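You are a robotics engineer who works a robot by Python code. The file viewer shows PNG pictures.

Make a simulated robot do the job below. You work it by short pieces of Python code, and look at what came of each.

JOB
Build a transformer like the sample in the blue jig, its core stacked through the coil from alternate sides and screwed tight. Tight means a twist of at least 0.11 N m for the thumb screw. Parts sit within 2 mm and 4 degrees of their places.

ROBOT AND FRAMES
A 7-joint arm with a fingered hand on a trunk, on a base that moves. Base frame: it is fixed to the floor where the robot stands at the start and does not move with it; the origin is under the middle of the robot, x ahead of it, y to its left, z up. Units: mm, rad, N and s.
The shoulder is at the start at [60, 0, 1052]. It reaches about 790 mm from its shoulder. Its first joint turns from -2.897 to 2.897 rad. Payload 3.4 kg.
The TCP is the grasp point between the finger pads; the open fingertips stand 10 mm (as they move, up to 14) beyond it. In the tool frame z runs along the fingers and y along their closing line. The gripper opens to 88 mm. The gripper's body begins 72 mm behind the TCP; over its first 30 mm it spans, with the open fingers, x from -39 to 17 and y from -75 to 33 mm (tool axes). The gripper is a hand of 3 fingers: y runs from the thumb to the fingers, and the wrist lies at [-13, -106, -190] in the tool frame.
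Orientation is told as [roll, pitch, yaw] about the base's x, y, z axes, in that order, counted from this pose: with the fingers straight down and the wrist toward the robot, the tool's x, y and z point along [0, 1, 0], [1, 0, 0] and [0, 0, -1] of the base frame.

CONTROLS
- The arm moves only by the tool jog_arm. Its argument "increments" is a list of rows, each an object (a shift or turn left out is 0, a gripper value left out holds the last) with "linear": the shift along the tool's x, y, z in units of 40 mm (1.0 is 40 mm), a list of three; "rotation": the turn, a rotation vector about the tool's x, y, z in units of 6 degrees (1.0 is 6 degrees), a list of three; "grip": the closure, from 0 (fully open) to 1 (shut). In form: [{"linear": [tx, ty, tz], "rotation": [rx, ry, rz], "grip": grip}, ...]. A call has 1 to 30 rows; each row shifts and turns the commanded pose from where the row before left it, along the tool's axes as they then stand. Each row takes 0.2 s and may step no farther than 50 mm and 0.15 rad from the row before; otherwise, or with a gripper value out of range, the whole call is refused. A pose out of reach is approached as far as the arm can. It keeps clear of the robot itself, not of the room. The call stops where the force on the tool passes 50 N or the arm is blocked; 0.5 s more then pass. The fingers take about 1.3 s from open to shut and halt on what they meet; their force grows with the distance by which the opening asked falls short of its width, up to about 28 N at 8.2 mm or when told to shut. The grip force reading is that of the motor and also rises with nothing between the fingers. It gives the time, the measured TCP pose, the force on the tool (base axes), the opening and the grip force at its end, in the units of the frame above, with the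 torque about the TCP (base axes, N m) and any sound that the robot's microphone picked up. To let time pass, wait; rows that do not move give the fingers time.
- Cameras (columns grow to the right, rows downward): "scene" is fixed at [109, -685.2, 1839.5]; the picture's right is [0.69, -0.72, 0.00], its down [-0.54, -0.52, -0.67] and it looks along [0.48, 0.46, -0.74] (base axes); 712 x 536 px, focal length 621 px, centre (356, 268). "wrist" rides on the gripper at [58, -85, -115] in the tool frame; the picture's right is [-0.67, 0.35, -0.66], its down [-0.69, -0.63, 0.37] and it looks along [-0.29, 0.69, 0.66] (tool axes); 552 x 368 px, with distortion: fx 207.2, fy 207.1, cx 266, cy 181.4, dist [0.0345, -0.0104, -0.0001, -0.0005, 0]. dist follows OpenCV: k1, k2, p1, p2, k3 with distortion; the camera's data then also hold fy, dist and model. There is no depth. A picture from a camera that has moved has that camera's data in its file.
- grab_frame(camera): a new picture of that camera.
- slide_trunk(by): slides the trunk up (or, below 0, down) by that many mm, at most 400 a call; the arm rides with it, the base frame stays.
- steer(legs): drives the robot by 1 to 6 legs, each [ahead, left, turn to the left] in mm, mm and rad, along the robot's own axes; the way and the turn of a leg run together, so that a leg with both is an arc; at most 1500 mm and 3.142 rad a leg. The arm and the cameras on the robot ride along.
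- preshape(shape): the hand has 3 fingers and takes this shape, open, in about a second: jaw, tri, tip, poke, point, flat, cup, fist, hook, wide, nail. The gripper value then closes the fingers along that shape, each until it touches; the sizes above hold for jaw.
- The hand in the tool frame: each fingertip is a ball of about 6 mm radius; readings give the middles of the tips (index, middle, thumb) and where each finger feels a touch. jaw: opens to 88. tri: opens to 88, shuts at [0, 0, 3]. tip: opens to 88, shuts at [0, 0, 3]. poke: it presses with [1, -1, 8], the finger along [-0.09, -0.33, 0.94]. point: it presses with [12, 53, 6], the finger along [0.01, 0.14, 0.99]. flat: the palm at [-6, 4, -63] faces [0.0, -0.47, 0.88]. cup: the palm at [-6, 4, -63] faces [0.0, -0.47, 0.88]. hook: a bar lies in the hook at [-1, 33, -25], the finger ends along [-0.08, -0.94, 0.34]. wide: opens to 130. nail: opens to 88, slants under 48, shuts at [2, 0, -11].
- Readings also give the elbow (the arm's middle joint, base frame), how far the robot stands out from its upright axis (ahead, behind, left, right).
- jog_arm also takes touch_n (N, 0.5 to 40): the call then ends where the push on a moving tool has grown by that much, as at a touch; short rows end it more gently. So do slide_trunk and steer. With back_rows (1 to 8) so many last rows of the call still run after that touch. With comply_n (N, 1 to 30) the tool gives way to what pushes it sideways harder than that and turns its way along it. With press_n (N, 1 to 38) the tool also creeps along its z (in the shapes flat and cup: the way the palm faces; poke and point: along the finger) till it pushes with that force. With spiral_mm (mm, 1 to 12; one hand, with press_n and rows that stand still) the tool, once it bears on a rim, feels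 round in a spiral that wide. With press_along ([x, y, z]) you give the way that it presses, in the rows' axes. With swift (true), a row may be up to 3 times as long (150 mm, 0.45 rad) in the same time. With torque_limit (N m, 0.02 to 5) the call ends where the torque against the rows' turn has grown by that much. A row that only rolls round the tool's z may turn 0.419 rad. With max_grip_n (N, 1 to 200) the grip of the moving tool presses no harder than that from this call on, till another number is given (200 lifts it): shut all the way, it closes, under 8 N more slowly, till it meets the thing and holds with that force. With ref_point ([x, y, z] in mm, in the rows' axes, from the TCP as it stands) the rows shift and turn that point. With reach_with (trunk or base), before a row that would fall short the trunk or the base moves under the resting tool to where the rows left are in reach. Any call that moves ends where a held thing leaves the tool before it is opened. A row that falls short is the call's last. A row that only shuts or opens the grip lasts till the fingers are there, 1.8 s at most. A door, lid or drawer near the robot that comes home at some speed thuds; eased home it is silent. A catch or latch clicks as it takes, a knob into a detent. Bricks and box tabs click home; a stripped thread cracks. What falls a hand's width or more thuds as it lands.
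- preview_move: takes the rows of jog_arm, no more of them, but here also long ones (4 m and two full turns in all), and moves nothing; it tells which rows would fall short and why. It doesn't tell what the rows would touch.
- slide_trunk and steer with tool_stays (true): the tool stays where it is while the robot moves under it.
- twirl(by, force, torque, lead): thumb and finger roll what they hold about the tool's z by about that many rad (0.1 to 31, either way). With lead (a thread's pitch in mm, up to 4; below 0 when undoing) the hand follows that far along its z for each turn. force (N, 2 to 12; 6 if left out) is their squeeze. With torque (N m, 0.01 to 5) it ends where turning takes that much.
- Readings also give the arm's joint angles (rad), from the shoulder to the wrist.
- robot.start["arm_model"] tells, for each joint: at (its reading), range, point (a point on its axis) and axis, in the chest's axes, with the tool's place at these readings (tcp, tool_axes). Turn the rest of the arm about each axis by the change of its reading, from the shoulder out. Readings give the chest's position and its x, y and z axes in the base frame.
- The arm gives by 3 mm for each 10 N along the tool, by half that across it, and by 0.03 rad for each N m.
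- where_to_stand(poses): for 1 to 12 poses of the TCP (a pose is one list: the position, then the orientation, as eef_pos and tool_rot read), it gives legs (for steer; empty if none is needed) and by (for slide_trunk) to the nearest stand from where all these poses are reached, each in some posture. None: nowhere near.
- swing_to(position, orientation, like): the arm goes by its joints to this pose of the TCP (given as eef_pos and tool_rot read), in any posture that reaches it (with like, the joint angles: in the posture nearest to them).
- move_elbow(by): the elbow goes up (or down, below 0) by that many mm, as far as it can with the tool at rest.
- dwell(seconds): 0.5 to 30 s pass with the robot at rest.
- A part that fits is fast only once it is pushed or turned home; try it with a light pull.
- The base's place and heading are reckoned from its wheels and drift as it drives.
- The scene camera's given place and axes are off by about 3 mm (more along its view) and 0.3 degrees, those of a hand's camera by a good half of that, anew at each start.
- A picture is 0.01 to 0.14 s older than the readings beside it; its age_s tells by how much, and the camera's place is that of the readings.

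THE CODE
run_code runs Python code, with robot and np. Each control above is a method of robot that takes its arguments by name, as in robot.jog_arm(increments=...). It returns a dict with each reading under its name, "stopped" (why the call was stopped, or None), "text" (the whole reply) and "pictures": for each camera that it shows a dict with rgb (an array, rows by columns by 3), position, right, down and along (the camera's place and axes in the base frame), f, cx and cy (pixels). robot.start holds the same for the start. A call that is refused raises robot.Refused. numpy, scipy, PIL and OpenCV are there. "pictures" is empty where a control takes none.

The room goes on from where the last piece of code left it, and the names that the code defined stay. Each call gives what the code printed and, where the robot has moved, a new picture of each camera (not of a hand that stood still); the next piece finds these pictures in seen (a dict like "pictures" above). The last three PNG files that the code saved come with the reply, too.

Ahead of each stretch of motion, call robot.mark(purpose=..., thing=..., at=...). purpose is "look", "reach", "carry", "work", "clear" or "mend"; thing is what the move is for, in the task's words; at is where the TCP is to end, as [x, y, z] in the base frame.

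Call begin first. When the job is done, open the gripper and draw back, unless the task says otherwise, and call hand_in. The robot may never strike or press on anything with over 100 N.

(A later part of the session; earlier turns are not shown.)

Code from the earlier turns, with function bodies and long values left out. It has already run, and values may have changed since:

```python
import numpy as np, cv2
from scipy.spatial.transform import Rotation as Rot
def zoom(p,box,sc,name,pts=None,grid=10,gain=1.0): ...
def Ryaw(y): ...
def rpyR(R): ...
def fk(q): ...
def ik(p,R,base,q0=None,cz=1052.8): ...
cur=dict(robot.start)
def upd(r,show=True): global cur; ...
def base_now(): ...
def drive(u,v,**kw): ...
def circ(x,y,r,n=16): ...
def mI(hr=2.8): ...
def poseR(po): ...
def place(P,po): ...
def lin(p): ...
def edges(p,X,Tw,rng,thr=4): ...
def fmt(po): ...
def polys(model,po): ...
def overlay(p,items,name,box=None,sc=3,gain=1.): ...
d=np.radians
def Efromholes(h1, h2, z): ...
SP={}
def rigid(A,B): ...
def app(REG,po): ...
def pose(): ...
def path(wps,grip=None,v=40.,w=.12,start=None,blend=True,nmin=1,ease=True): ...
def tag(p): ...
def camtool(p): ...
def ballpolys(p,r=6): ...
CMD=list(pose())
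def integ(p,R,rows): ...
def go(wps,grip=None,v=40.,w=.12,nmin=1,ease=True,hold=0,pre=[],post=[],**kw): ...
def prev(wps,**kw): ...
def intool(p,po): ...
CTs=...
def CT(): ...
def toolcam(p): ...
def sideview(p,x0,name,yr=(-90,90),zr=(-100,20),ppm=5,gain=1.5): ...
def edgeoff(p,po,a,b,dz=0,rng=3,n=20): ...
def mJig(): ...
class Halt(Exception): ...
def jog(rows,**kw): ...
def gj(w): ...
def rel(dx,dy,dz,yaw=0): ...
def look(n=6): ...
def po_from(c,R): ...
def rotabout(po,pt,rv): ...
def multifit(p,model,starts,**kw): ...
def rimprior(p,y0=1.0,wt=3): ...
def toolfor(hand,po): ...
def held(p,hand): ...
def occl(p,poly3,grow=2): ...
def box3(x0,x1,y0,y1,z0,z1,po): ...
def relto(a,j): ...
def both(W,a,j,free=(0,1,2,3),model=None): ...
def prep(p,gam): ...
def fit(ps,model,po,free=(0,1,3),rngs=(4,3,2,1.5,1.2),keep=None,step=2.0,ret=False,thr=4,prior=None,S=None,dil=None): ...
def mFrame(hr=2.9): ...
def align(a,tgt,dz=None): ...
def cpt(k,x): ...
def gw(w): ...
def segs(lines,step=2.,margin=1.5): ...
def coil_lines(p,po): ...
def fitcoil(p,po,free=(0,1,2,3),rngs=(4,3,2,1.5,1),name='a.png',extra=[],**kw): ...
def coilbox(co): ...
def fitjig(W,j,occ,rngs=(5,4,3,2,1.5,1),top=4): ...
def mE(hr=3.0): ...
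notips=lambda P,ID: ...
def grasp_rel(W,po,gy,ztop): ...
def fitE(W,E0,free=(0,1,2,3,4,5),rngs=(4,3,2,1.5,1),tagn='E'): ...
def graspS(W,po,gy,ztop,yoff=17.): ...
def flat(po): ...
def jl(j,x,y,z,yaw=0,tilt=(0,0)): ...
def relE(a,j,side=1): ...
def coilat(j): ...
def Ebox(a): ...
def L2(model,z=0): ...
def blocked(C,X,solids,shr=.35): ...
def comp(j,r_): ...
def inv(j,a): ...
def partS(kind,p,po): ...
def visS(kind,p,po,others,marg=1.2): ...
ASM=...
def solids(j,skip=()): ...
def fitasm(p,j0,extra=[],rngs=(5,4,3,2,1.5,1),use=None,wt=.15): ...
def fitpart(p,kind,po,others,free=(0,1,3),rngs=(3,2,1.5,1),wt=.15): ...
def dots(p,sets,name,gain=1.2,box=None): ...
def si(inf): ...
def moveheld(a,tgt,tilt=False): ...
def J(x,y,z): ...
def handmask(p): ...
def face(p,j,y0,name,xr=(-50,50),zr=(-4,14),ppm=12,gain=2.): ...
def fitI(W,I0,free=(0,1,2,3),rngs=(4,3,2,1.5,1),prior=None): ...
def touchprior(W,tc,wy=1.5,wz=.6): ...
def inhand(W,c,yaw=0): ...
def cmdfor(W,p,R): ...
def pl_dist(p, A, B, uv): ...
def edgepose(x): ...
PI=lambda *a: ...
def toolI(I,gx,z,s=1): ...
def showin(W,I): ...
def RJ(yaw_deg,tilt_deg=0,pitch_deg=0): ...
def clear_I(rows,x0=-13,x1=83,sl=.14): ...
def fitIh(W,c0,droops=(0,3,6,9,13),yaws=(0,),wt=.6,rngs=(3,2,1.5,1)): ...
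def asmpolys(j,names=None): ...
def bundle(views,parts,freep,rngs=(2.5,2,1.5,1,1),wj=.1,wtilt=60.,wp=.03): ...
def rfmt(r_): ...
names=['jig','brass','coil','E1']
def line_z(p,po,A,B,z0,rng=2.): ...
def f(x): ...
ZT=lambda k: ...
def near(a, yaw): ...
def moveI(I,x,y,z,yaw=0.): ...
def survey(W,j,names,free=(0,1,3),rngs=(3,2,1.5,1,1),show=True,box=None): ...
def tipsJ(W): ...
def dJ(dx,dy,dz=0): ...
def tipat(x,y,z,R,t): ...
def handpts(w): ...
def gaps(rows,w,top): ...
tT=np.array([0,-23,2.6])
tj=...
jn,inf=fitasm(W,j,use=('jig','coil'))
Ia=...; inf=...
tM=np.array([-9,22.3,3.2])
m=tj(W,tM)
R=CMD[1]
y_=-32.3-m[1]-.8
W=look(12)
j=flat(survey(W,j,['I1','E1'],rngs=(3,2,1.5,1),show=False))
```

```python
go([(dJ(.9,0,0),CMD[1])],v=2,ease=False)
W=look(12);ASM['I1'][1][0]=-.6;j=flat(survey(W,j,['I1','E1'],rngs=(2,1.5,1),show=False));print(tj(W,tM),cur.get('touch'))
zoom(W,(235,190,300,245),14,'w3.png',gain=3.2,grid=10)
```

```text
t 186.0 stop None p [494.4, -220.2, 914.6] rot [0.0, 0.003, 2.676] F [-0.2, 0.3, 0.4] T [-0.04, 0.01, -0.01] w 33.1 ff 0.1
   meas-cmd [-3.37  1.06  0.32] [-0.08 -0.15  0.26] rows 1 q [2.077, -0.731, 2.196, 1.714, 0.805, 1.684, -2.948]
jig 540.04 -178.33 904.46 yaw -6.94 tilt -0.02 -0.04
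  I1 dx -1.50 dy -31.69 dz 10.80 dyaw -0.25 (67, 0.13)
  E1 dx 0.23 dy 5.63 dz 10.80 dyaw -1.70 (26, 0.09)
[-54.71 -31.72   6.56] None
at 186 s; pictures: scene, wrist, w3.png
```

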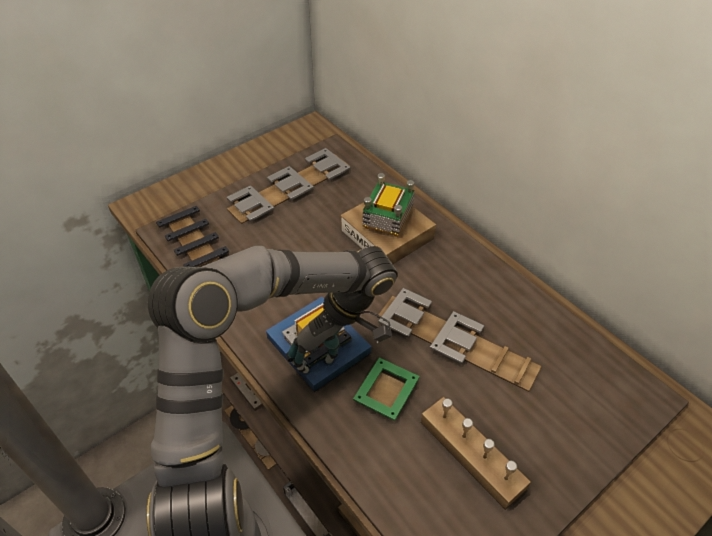

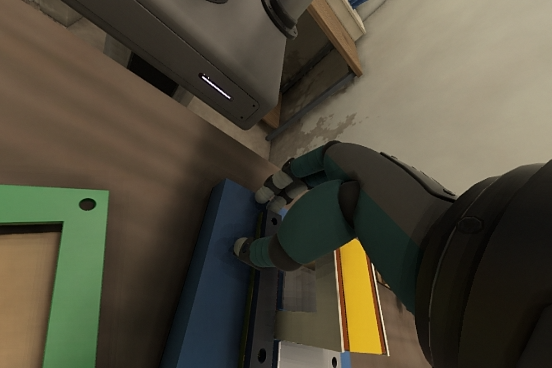

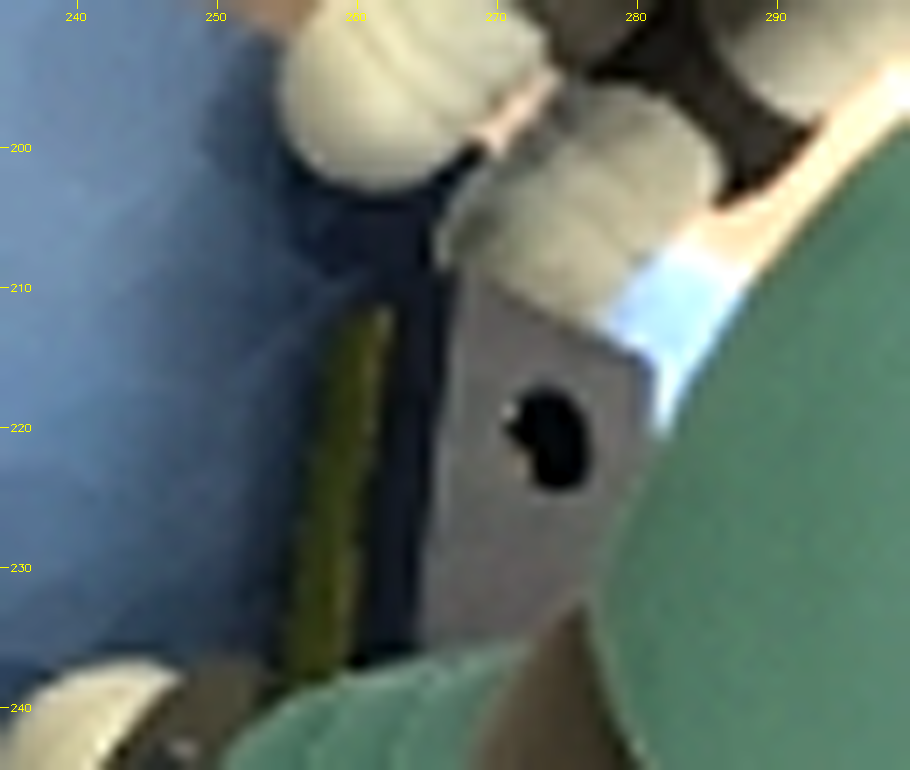

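```python
jog([{},{},{}])
W=look(12);j=flat(survey(W,j,['I1','E1'],rngs=(2,1.5,1),show=False));print(tj(W,tM),cur.get('touch'))
```

```text
t 186.7 stop None p [496.0, -220.3, 914.0] rot [0.0, 0.003, 2.676] F [-0.5, 0.5, -0.8] T [-0.01, -0.04, -0.01] w 33.1 ff 0.1
   meas-cmd [-1.77  0.96 -0.28] [-0.08 -0.15  0.26] rows 3 q [2.079, -0.733, 2.196, 1.712, 0.806, 1.686, -2.95]
jig 539.43 -177.96 904.53 yaw -6.86 tilt -0.06 -0.04
  I1 dx -0.93 dy -31.74 dz 10.80 dyaw -0.18 (68, 0.13)
  E1 dx 0.03 dy 5.86 dz 10.80 dyaw -2.15 (27, 0.11)
[-54.12 -31.95   6.47] None
at 187 s; pictures: scene, wrist
```

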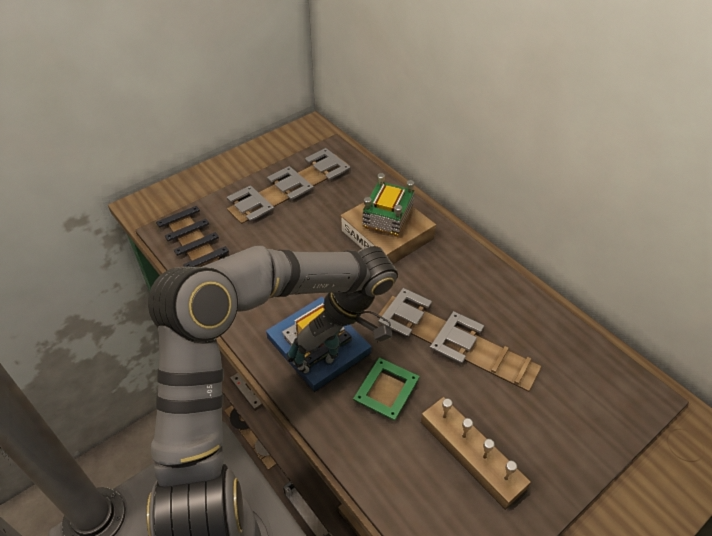

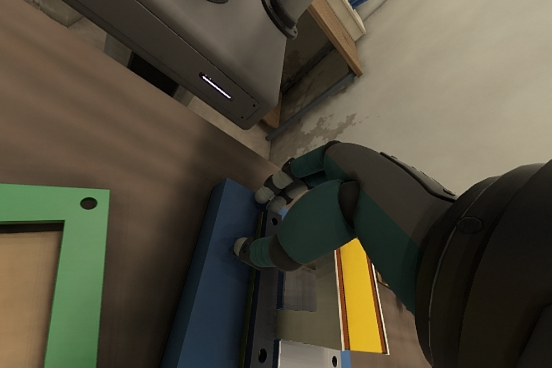

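```python
b=base_now(); print(b,cur['chest position'])
R0=RJ(0);cz=cur['chest position'][2]
pa=J(-50,-62,125);pb=J(0,70,125)
qa,e=ik(pa,CMD[1],b,np.array(cur['joint angles']),cz);print(qa.round(2),e)
for like in([0.1,0.3,0.2,2.0,0.7,0.7,-1.2],[0.8,0.0,-0.3,2.1,0.3,1.0,-1.2],[1.2,0.3,-.6,2.1,0.5,1.0,-1.2],[0.5,0.4,0,2.1,0.0,1.0,-1.2]):
    qb,e=ik(pb,R0,b,np.array(like),cz);print(qb.round(2),round(e,2))
    c,s_=np.cos(b[2]),np.sin(b[2]);B=np.array([[c,-s_,0],[s_,c,0],[0,0,1]]);out=[]
    for t in np.linspace(0,1,9):
        a,Rr,el=fk(qa*(1-t)+qb*t);a=B@a+[b[0],b[1],cz];Rr=B@Rr
        out.append([*a,np.degrees(np.arccos(-Rr[2,2])),(a+Rr@[58,-85,-115])[2],(a+Rr@[-13,-106,-190])[2]])
    print(np.round(out).astype(int).T)
```

```text
[ 1.20300000e+02 -3.34000000e+02 -1.35518706e-01] [120.3, -334.0, 1053.0]
[ 1.98 -0.48  2.06  1.64  0.65  1.9  -2.8 ] 0.00020784290063006634
[-0.45  0.07  0.43  1.91 -0.7   0.84  1.25] 0.0
code113:10: RuntimeWarning: invalid value encountered in arccos
  out.append([*a,np.degrees(np.arccos(-Rr[2,2])),(a+Rr@[58,-85,-115])[2],(a+Rr@[-13,-106,-190])[2]])
code113:11: RuntimeWarning: invalid value encountered in cast
  print(np.round(out).astype(int).T)
[[                 482                  474                  469
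                   470                  479                  495
                   517                  536                  548]
 [                -234                 -246                 -254
                  -255                 -248                 -231
                  -202                 -161                 -108]
 [                1030                 1051                 1073
                  1088                 1092                 1086
                  1071                 1052                 1030]
 [-9223372036854775808                   23                   38
                    45                   45                   38
                    27                   14 -9223372036854775808]
 [                1145                 1196                 1225
                  1231                 1220                 1201
                  1181                 1161                 1145]
 [                1220                 1254                 1281
                  1297                 1302                 1295
                  1278                 1252                 1220]]
[-0.36  0.07  0.53  1.91 -0.71  0.85  1.26] 0.0
[[                 482                  474                  469
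                   470                  479                  495
                   516                  536                  548]
 [                -234                 -246                 -254
                  -256                 -249                 -231
                  -202                 -161                 -108]
 [                1030                 1049                 1071
                  1085                 1090                 1084
                  1070                 1051                 1030]
 [-9223372036854775808                   23                   38
                    46                   45                   39
                    28                   14 -9223372036854775808]
 [                1145                 1195                 1223
                  1228                 1217                 1199
                  1179                 1160                 1145]
 [                1220                 1253                 1278
                  1293                 1298                 1292
                  1276                 1251                 1220]]
[ 1.05 -1.02  1.33  1.91  0.91  0.94  0.11] 0.0
[[                 482                  486                  488
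                   492                  497                  507
                   519                  534                  548]
 [                -234                 -230                 -224
                  -214                 -201                 -183
                  -162                 -137                 -108]
 [                1030                 1009                  994
                   984                  979                  978
                   985                 1001                 1030]
 [-9223372036854775808                   14                   26
                    34                   38                   36
                    28                   16 -9223372036854775808]
 [                1145                 1145                 1143
                  1136                 1126                 1116
                  1112                 1120                 1145]
 [                1220                 1207                 1198
                  1193                 1192                 1195
                  1201                 1209                 1220]]
[-0.33  0.08  0.55  1.91 -0.72  0.85  1.26] 0.0
[[                 482                  474                  469
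                   470                  479                  495
                   516                  536                  548]
 [                -234                 -247                 -255
                  -256                 -249                 -232
                  -202                 -161                 -108]
 [                1030                 1049                 1070
                  1085                 1089                 1083
                  1070                 1051                 1030]
 [-9223372036854775808                   23                   38
                    46                   45                   39
                    28                   15 -9223372036854775808]
 [                1145                 1195                 1223
                  1228                 1216                 1198
                  1178                 1160                 1145]
 [                1220                 1252                 1277
                  1292                 1297                 1291
                  1275                 1251                 1220]]
at 187 s; pictures: none, as the robot has not moved
```

```python
robot.mark(purpose='clear',thing='I lamination',at=[float(a) for a in J(-45,-55,90)])
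go([(dJ(-3,-2,3),CMD[1],2),(dJ(-4,-4,22),CMD[1],8),(J(-46,-56,90),CMD[1])],v=30,pre=[])
R0=RJ(5.9);pb=J(0,70,85)
robot.mark(purpose='mend',thing='E lamination',at=[float(a) for a in J(0,50.5,10.5)])
upd(robot.swing_to(position=[float(a) for a in pb],orientation=[float(a) for a in rpyR(R0)],like=[-0.36,0.07,0.53,1.91,-0.71,0.85,1.26]));CMD=[pb,R0];print(cur['joint angles'],cur['elbow'])
go([(J(0,66,30),R0,10),(J(0,64,12),R0)],grip=gj(60),v=25,hold=1)
W=look(10);j=flat(survey(W,j,['E1'],rngs=(4,3,2,1.5,1)));print(tipsJ(W),cur['fingertips'],cur.get('touch'))
```

```text
t 188.3 stop None p [486.0, -228.5, 994.9] rot [0.0, 0.003, 2.676] F [-0.6, 0.2, -0.2] T [0.03, 0.03, 0.01] w 33.1 ff 0.0
   meas-cmd [-1.07 -0.43  0.37] [-0.07 -0.16 -6.59] rows 5 q [1.997, -0.557, 2.086, 1.682, 0.695, 1.827, -2.855]
t 192.3 stop None p [548.0, -108.3, 990.8] rot [0.0, -0.004, 0.005] F [0.0, 0.2, -0.8] T [0.02, 0.01, 0.0] w 33.1 ff 0.3
[-0.333, 0.108, 0.527, 2.012, -0.791, 0.665, 1.25] [232.8, -317.1, 1305.2]
t 193.8 stop None p [547.6, -114.7, 916.4] rot [0.0, -0.002, 0.005] F [0.1, -0.8, 0.0] T [0.03, 0.04, 0.02] w 58.1 ff 0.1
   meas-cmd [ 0.53 -0.28 -0.13] [ 0.   -0.11  0.29] rows 6 q [-0.408, 0.253, 0.445, 2.112, -1.138, 0.548, 1.606]
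jig 538.29 -176.46 905.49 yaw -7.39 tilt 0.09 -0.01
  E1 dx -4.11 dy 3.81 dz 10.80 dyaw -5.32 (82, 0.13)
[[ 36.5  69.9   8.5]
 [ 36.4  55.7   7.7]
 [-36.   59.6   8.7]] [[4.9, 36.2, 2.6], [-9.2, 35.2, 3.4], [-0.7, -36.8, 2.3]] None
at 194 s; pictures: scene, wrist, w.png
```

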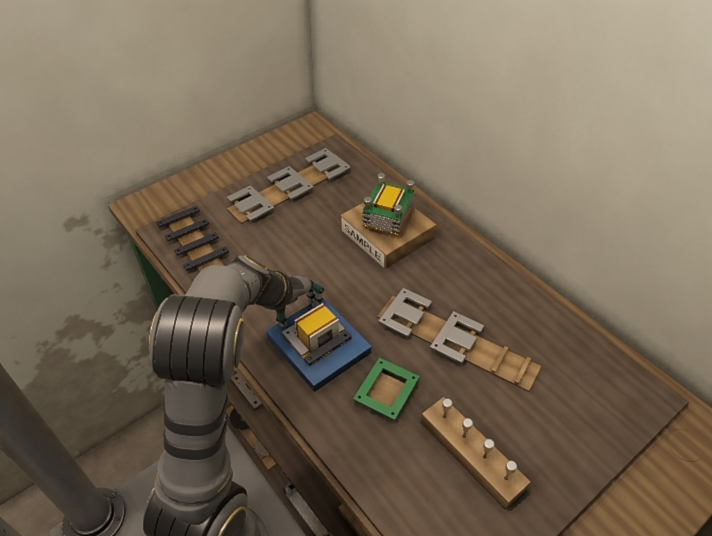

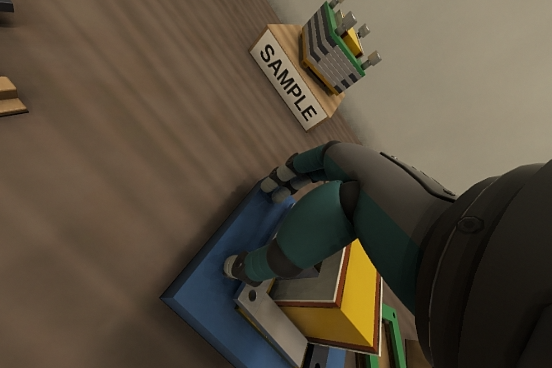

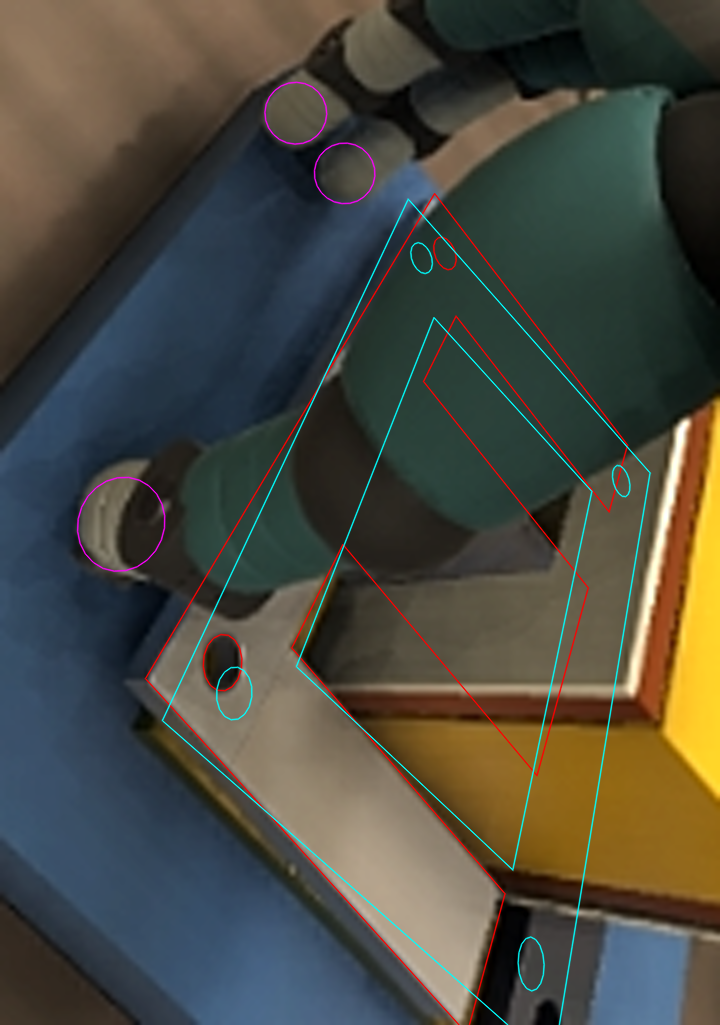

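```python
ASM['E1']=('E',np.array([0.2,5.8,10.8,d(-1.8),0,0]))
def findjig(W,j0,use=('jig','coil'),extra=[],span=4.,zs=(0,)):
    out=[]
    for dx in(-span,0,span):
        for dy in(-span,0,span):
            for dz in zs:
                q,inf=fitasm(W,flat(j0)+[dx,dy,dz,0,0,0],extra=extra,use=use,rngs=(6,4,3,2,1.5,1),wt=.05);out.append((inf['n']*inf['inl'],q,inf))
    out.sort(key=lambda o:-o[0]);print('jig',fmt(out[0][1]),si(out[0][2]));return out[0][1]
prep(W,1.);jn=findjig(W,j,zs=(0,-2))
cl=[place(np.array(s_),comp(jn,ASM['coil'][1])) for s_ in coil_lines(W,comp(jn,ASM['coil'][1]))]
overlay(W,[asmpolys(jn,['E1']),asmpolys(jn,['brass'])+polys(mJig()[:1],jn),cl],'w.png',gain=1.6,box=(150,170,400,368),sc=5)
```

```text
jig 534.13 -178.56 904.34 yaw -10.78 {'n': 236, 'med': 0.117, 'inl': 0.88}
at 194 s; pictures: w.png
```

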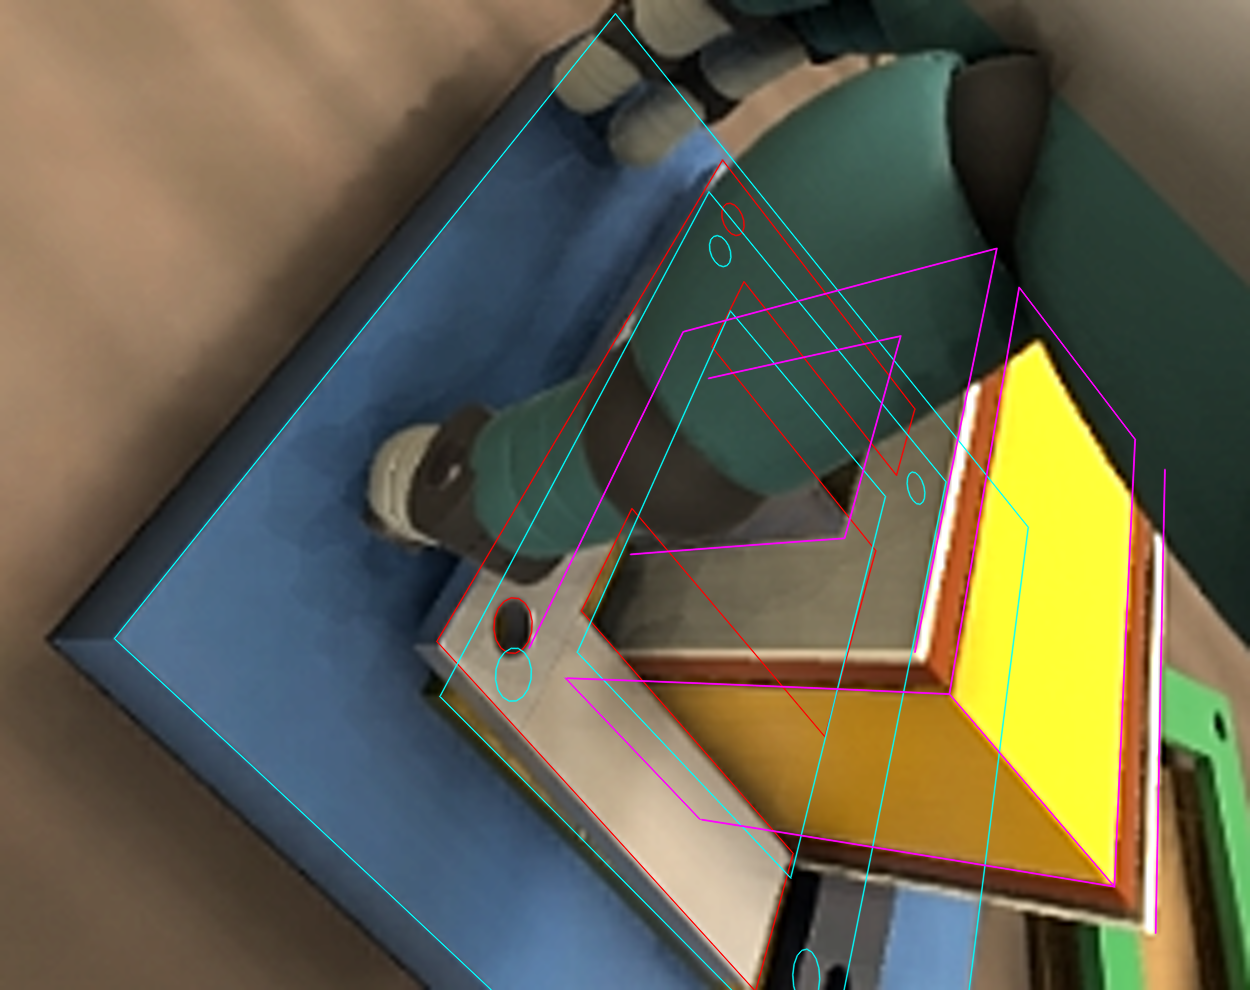

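```python
R0=np.array([[0,1,0],[1,0,0],[0,0,-1.]])
import types
gl=set()
for n,f_ in list(globals().items()):
    if isinstance(f_,types.FunctionType):
        def names(c): 
            s=set(c.co_names)
            for k in c.co_consts:
                if isinstance(k,types.CodeType): s|=names(k)
            return s
        gl|={m for m in names(f_.__code__) if m in globals() and not isinstance(globals()[m],(types.FunctionType,types.ModuleType,type))}
print(sorted(gl))
Qf=Rot.from_euler('z',d(7.82)).as_matrix();pc=pb+Qf@(CMD[0]-pb);print(CMD[0],pc,pose()[0])
CMD=[pc,Ryaw(0.)]
CTs.pop()
W=look(10);prep(W,1.);j=flat(findjig(W,j,span=3.))
j=flat(survey(W,j,['E1'],rngs=(3,2,1.5,1),box=(150,170,400,368)));print(tipsJ(W),cur['fingertips'],cur.get('touch'))
```

```text
['AM', 'ASM', 'BOX', 'CMD', 'CTs', 'FL', 'LOG', 'PICS', 'R0', 'RI', 'Sx', 'T', 'TY', '_at', '_ax', '_pt', '_rg', 'cur', 'd', 'hs', 'j', 'r_', 'robot', 'x']
[ 547.06813552 -114.42165629  916.53338737] [ 547.88532692 -114.46371534  916.53338737] [ 547.6 -114.7  916.4]
jig 539.29 -179.32 904.33 yaw -6.92 {'n': 237, 'med': 0.115, 'inl': 0.87}
jig 539.27 -179.28 904.34 yaw -6.91 tilt 0.09 0.00
  E1 dx -0.15 dy 5.70 dz 10.80 dyaw -1.92 (84, 0.07)
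[[ 36.1  74.8   9.6]
 [ 36.8  60.6   8.8]
 [-35.7  60.1   9.9]] [[4.9, 36.2, 2.6], [-9.2, 35.2, 3.4], [-0.7, -36.8, 2.3]] None
at 194 s; pictures: w.png
```

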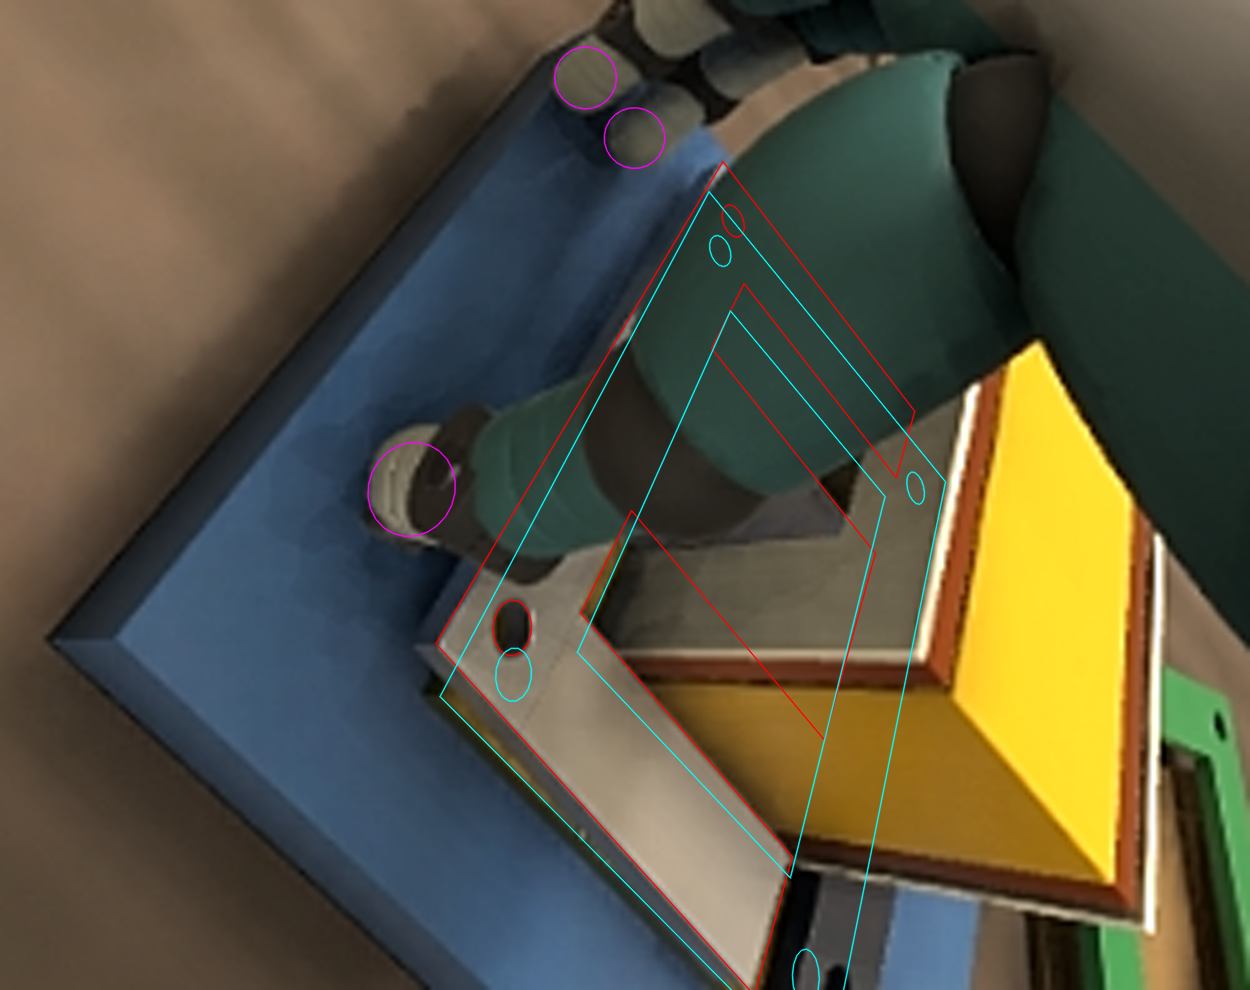

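```python
Rp=Rot.from_euler('z',d(-.9)).as_matrix()@CMD[1]
go([(dJ(.6,-6.4,-2.3),Rp,1),(dJ(-.6,-12.2,-2.3),Rp)],v=3,ease=False,hold=2)
ASM['E1'][1][[0,1,3]]=[0,2,0]
W=look(10);j=flat(survey(W,j,['E1'],rngs=(3,2,1.5,1),box=(150,170,400,368)));print(tipsJ(W),cur['fingertips'],cur.get('touch'))
```

```text
t 195.5 stop None p [545.6, -125.8, 913.3] rot [-0.001, 0.0, -0.013] F [0.3, 1.2, -0.8] T [0.01, 0.0, 0.02] w 59.2 ff 0.1
   meas-cmd [-0.22  0.7  -0.93] [-0.06  0.    0.16] rows 7 q [-0.4, 0.232, 0.431, 2.149, -1.15, 0.532, 1.628]
jig 539.29 -179.44 904.70 yaw -6.91 tilt 0.11 0.08
  E1 dx 0.07 dy 2.06 dz 10.80 dyaw 0.00 (68, 0.06)
[[ 35.6  62.1   6.9]
 [ 36.2  47.5   5.7]
 [-37.5  49.4   6.7]] [[4.9, 36.2, 2.6], [-9.6, 35.3, 3.8], [0.1, -37.8, 2.8]] [None, [-12.9, 35.1, 4.4], None]
at 196 s; pictures: scene, wrist, w.png
```

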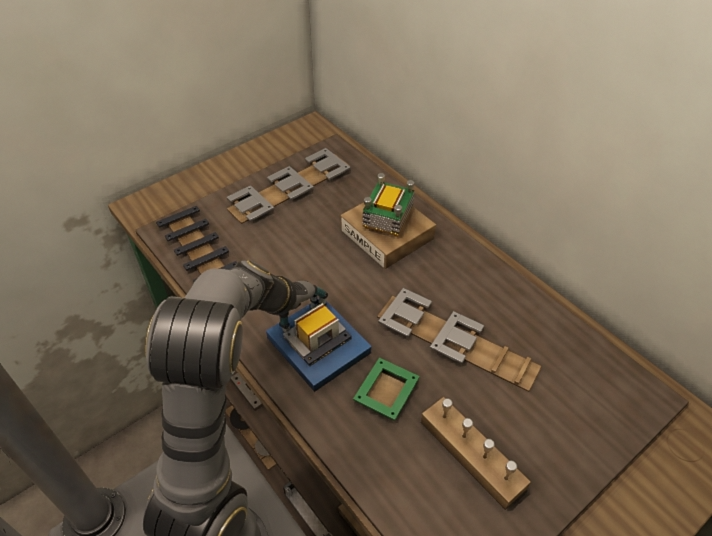

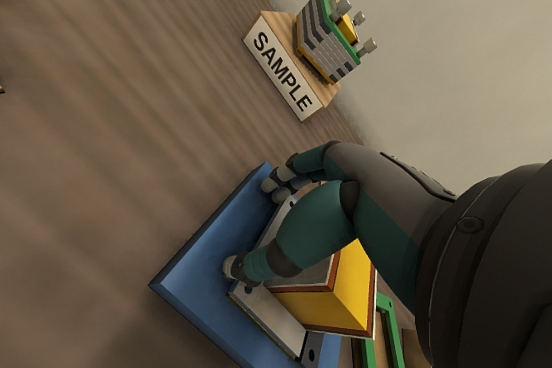

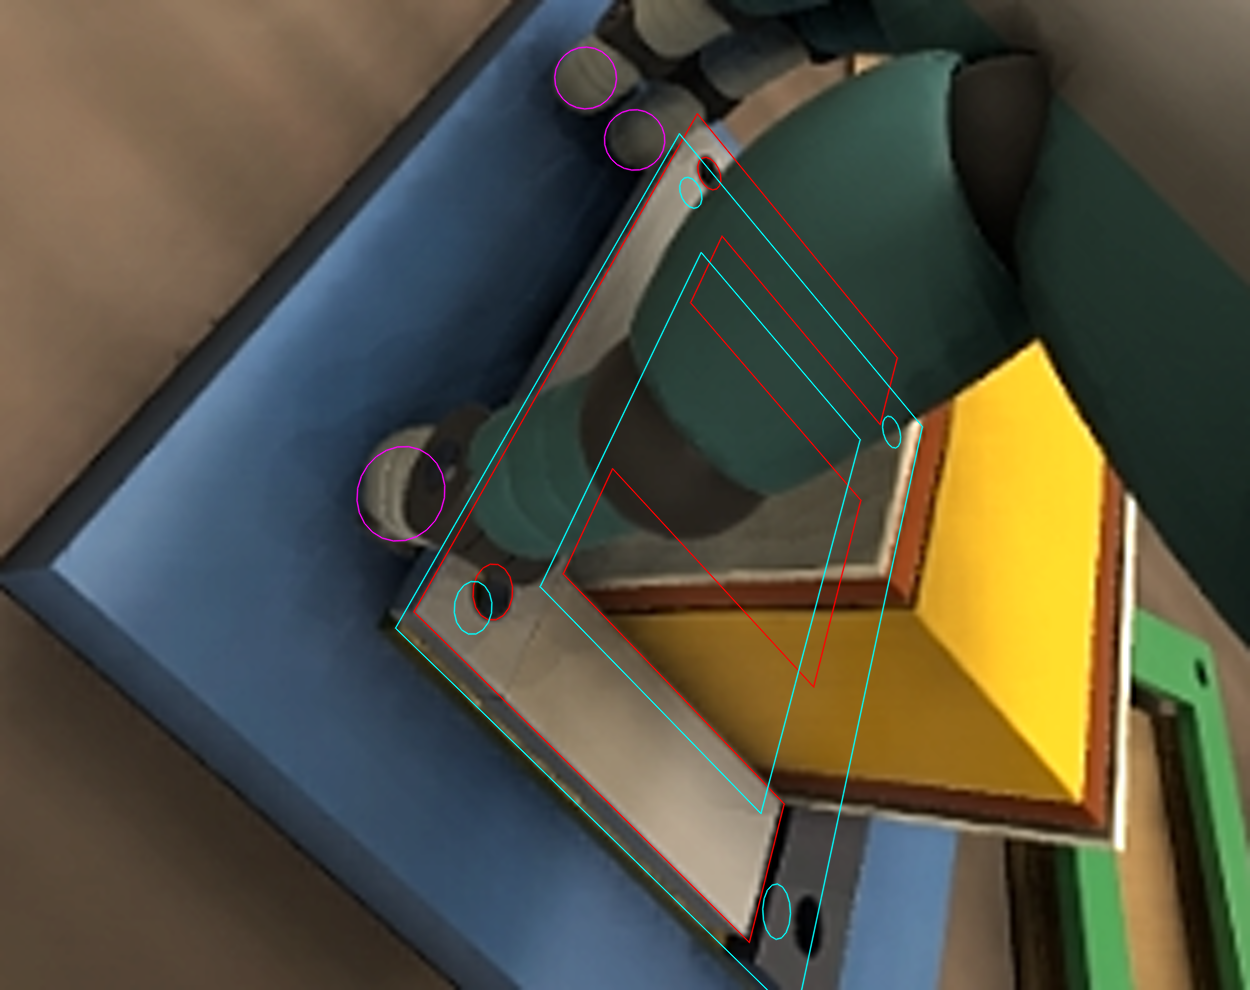

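```python
go([(dJ(-.3,-2.05,.2),CMD[1])],v=1.2,ease=False,hold=3)
ASM['E1'][1][1]=0
W=look(10);j=flat(survey(W,j,['E1','I1'],rngs=(2,1.5,1),box=(150,170,400,368)));print(tipsJ(W),cur['fingertips'],cur.get('touch'))
```

```text
t 196.6 stop None p [544.6, -127.0, 914.3] rot [-0.001, 0.0, -0.013] F [0.5, 0.1, -0.3] T [-0.02, -0.03, 0.04] w 58.8 ff 0.0
   meas-cmd [-0.68  1.5  -0.13] [-0.06  0.    0.16] rows 5 q [-0.398, 0.227, 0.431, 2.155, -1.15, 0.529, 1.63]
jig 539.61 -179.90 904.89 yaw -6.94 tilt 0.16 0.06
  E1 dx -0.07 dy 0.37 dz 10.80 dyaw -0.51 (68, 0.05)
  I1 dx -1.18 dy -31.67 dz 10.80 dyaw 0.28 (38, 0.12)
[[ 34.9  60.4   7. ]
 [ 36.3  45.8   6.7]
 [-36.1  47.7   7.5]] [[4.9, 36.2, 2.6], [-9.8, 36.0, 2.9], [-0.2, -35.7, 2.0]] [None, [-11.2, 35.4, 6.3], [-5.8, -38.3, 0.6]]
at 197 s; pictures: scene, wrist, w.png
```

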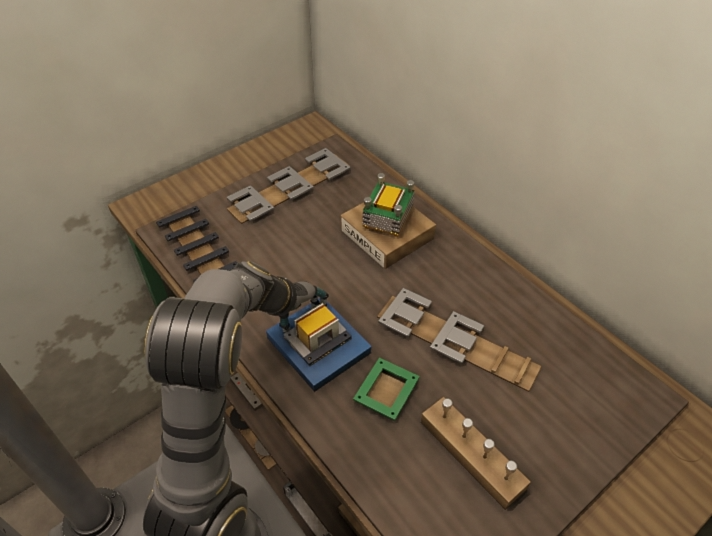

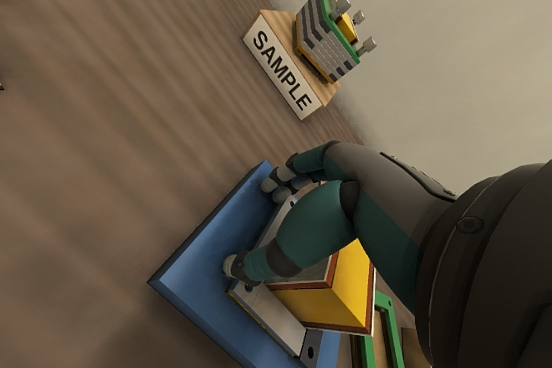

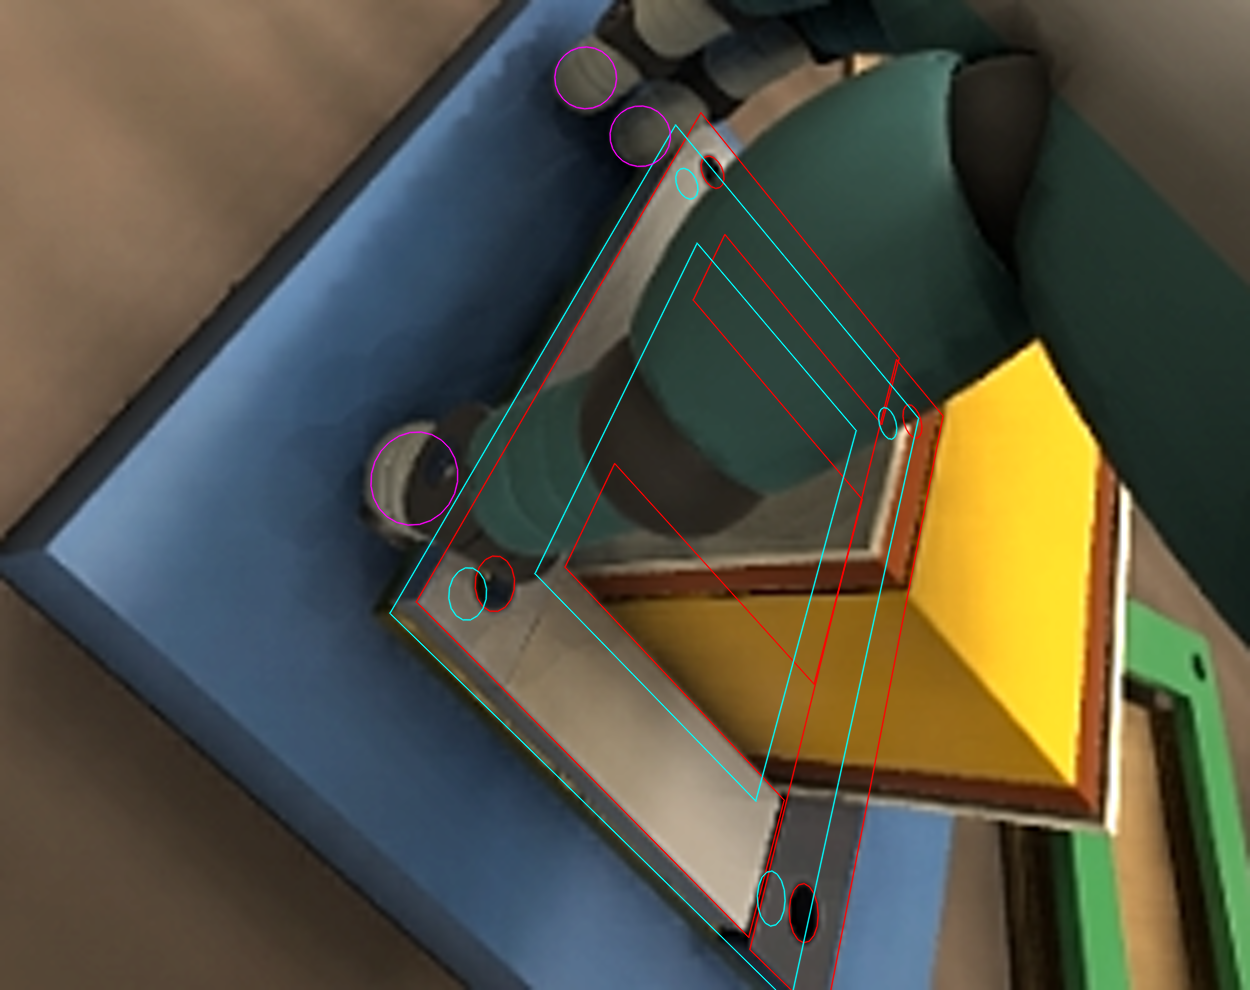

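```python
def about(pt,deg,dz=0):
    Q=Rot.from_euler('z',d(deg)).as_matrix();return pt+Q@(CMD[0]-pt)+[0,0,dz],Q@CMD[1]
go([about(J(36,45,7),.5,.8)],v=1.2,ease=False,hold=4)
W=look(10);j=flat(survey(W,j,['E1','I1'],rngs=(2,1.5,1),show=False));print(tipsJ(W),cur['fingertips'],cur.get('touch'))
zoom(W,(215,275,335,368),9,'w3.png',gain=2.,grid=10)
```

```text
t 197.9 stop None p [544.4, -128.2, 915.7] rot [-0.002, 0.001, -0.005] F [-0.2, 0.7, -0.7] T [0.0, -0.02, 0.01] w 59.1 ff 0.1
   meas-cmd [-0.78  0.61  0.47] [-0.11  0.06  0.11] rows 5 q [-0.393, 0.22, 0.431, 2.159, -1.147, 0.52, 1.618]
jig 539.75 -179.41 904.91 yaw -6.86 tilt 0.06 0.09
  E1 dx -0.18 dy -0.34 dz 10.80 dyaw -0.31 (73, 0.04)
  I1 dx -1.24 dy -31.98 dz 10.80 dyaw -0.56 (39, 0.17)
[[ 34.7  59.9   7.7]
 [ 36.5  45.6   7.6]
 [-37.9  47.    8.1]] [[4.9, 36.2, 2.6], [-9.5, 36.3, 2.7], [0.4, -37.4, 2.2]] [None, None, [-6.0, -38.0, 0.8]]
at 198 s; pictures: scene, wrist, w3.png
```

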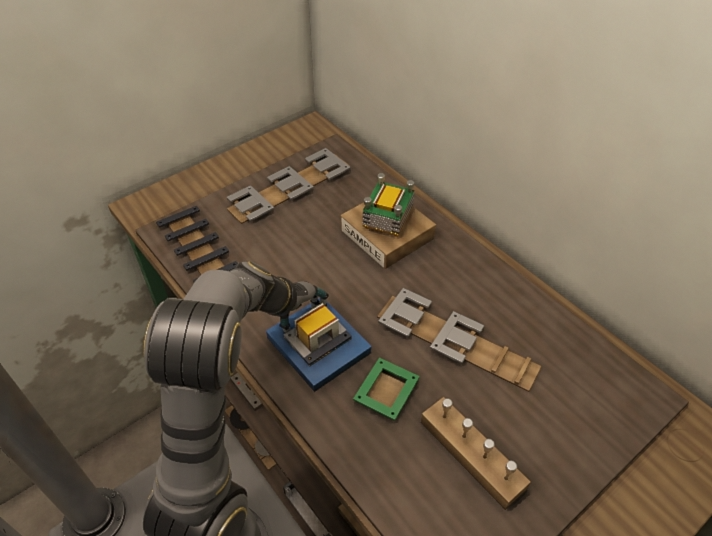

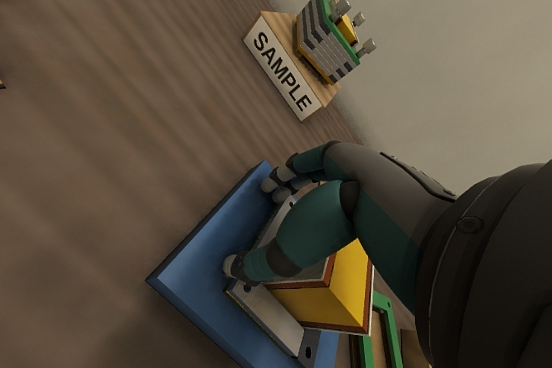

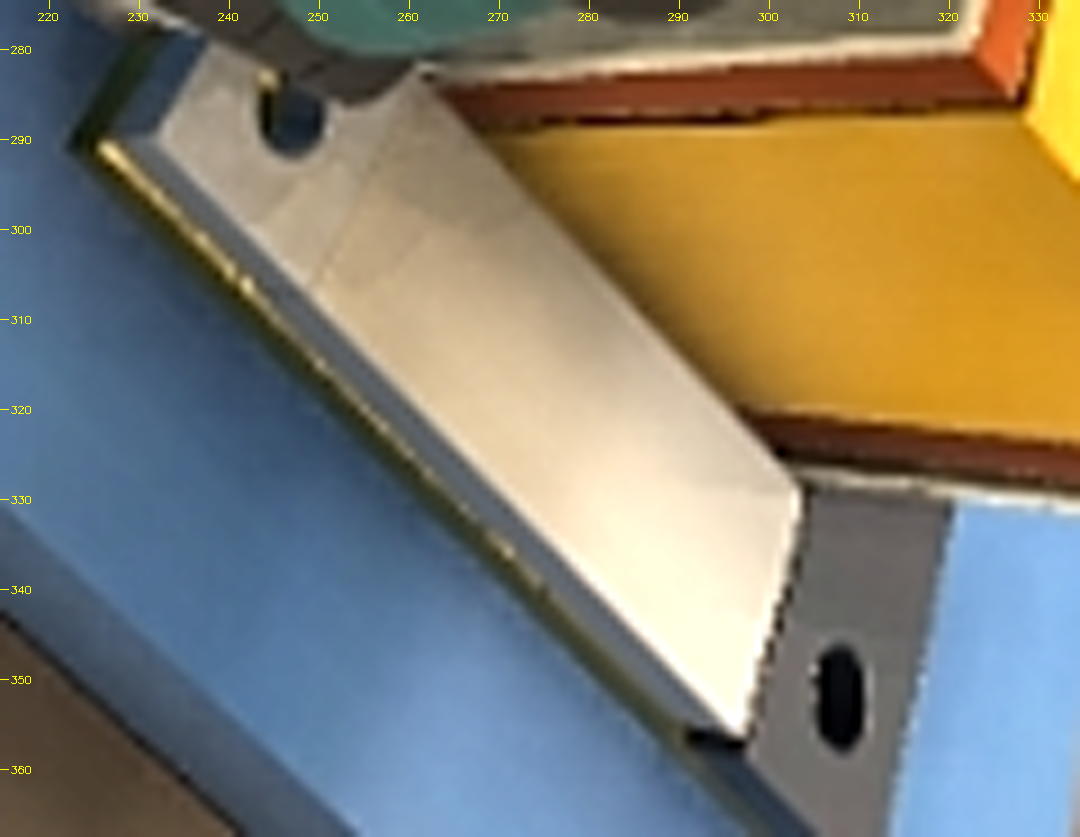

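```python
JA=j.copy();baseA=base_now()
robot.mark(purpose='clear',thing='E lamination',at=[float(a) for a in dJ(-8,12,28)])
go([(dJ(0,3,2),CMD[1],2),(dJ(-8,12,28),CMD[1])],v=20,grip=(gj(26),1))
robot.mark(purpose='reach',thing='I lamination',at=[499.,195.,900.])
drive(135,-10);CMD=list(pose());print(base_now(),cur['robot x, y, heading'])
W=look(8);zoom(W,(0,0,552,368),2,'w.png',grid=20)
```

```text
t 199.3 stop None p [536.7, -116.8, 942.0] rot [-0.002, 0.001, -0.005] F [0.8, -0.2, -0.6] T [0.01, -0.01, 0.01] w 25.4 ff 0.0
   meas-cmd [-1.97 -0.86 -1.23] [-0.11  0.06  0.11] rows 4 q [-0.389, 0.162, 0.478, 2.126, -0.997, 0.583, 1.492]
leg [-2.72570e+01  3.07349e+02  1.20000e-02]
t 201.4 stop None p [548.3, 197.5, 942.3] rot [-0.001, 0.001, 0.008] F [0.0, -0.3, 0.8] T [-0.06, 0.01, 0.04] w 25.4 ff 0.1
[ 1.34700000e+02 -2.78000000e+01 -1.21601377e-01] [134.2, -27.5, -0.126]
at 201 s; pictures: scene, wrist, w.png
```

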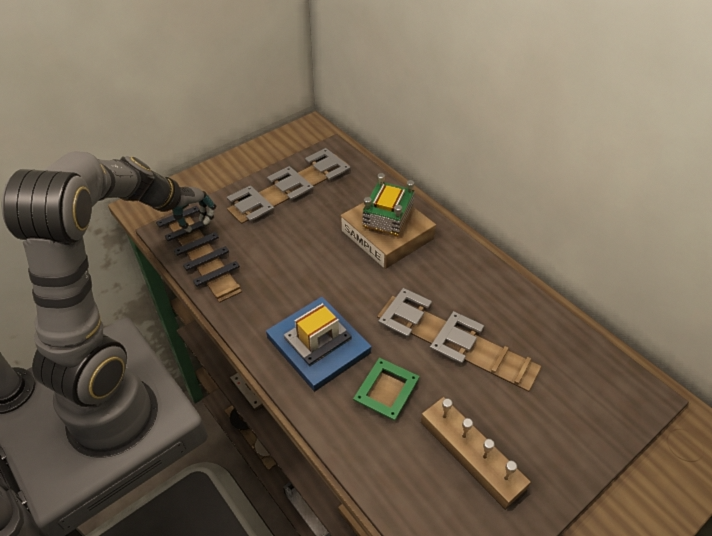

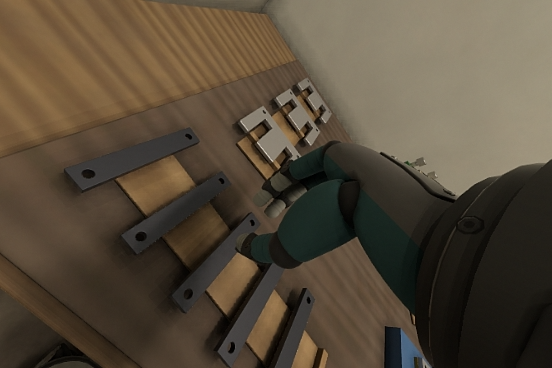

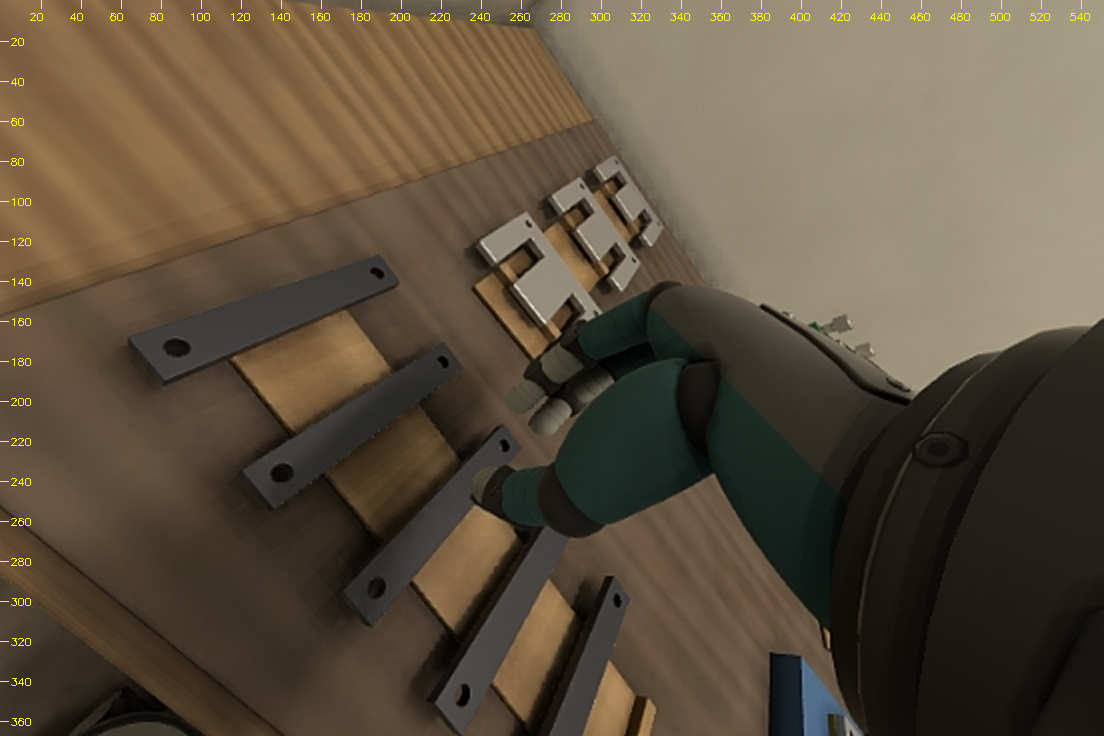

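```python
prep(W,.7);RK={}
for n in['I3','I4','I5','I6']:
    q0=SP[n]+[0,-3,-.5,0,0,0]
    q,inf=multifit(W,mI(3),[q0+[a,b_,0,0,0,0] for a in(-4,0,4) for b_ in(-4,0,4)],free=(0,1,2,3),rngs=(5,4,3,2,1.5,1),thr=3,step=1.5,prior=lambda q:np.r_[.3*(q[2]-899.5)]);RK[n]=q;print(n,fmt(q),si(inf),(q-SP[n])[:3].round(1))
ph,Rh=toolI(RK['I4'],-33,12,-1)
rows=path([(ph+[0,0,14],Rh,8),(ph,Rh)],v=30,w=.145,start=tuple(CMD));tx=robot.preview_move(increments=rows)['text'];print(len(rows),tx)
```

```text
I3 523.91 138.23 897.87 yaw -12.63 {'n': 138, 'med': 0.079, 'inl': 0.95} [ 1.8 -5.7 -2.1]
I4 534.90 188.39 899.85 yaw -12.67 {'n': 160, 'med': 0.148, 'inl': 0.94} [ 1.6 -4.2 -0.1]
I5 546.06 237.48 899.74 yaw -12.63 {'n': 179, 'med': 0.24, 'inl': 0.84} [ 1.7 -3.9 -0.3]
I6 557.19 286.55 899.79 yaw -12.80 {'n': 180, 'med': 0.104, 'inl': 0.97} [ 1.4 -3.6 -0.2]
15 every row is in reach
fingertips at the last pose, as now bent (base frame): [[504.0, 176.0, 909.0], [490.0, 179.0, 909.0], [507.0, 215.0, 910.0]]
at 201 s; pictures: scene, wrist
```

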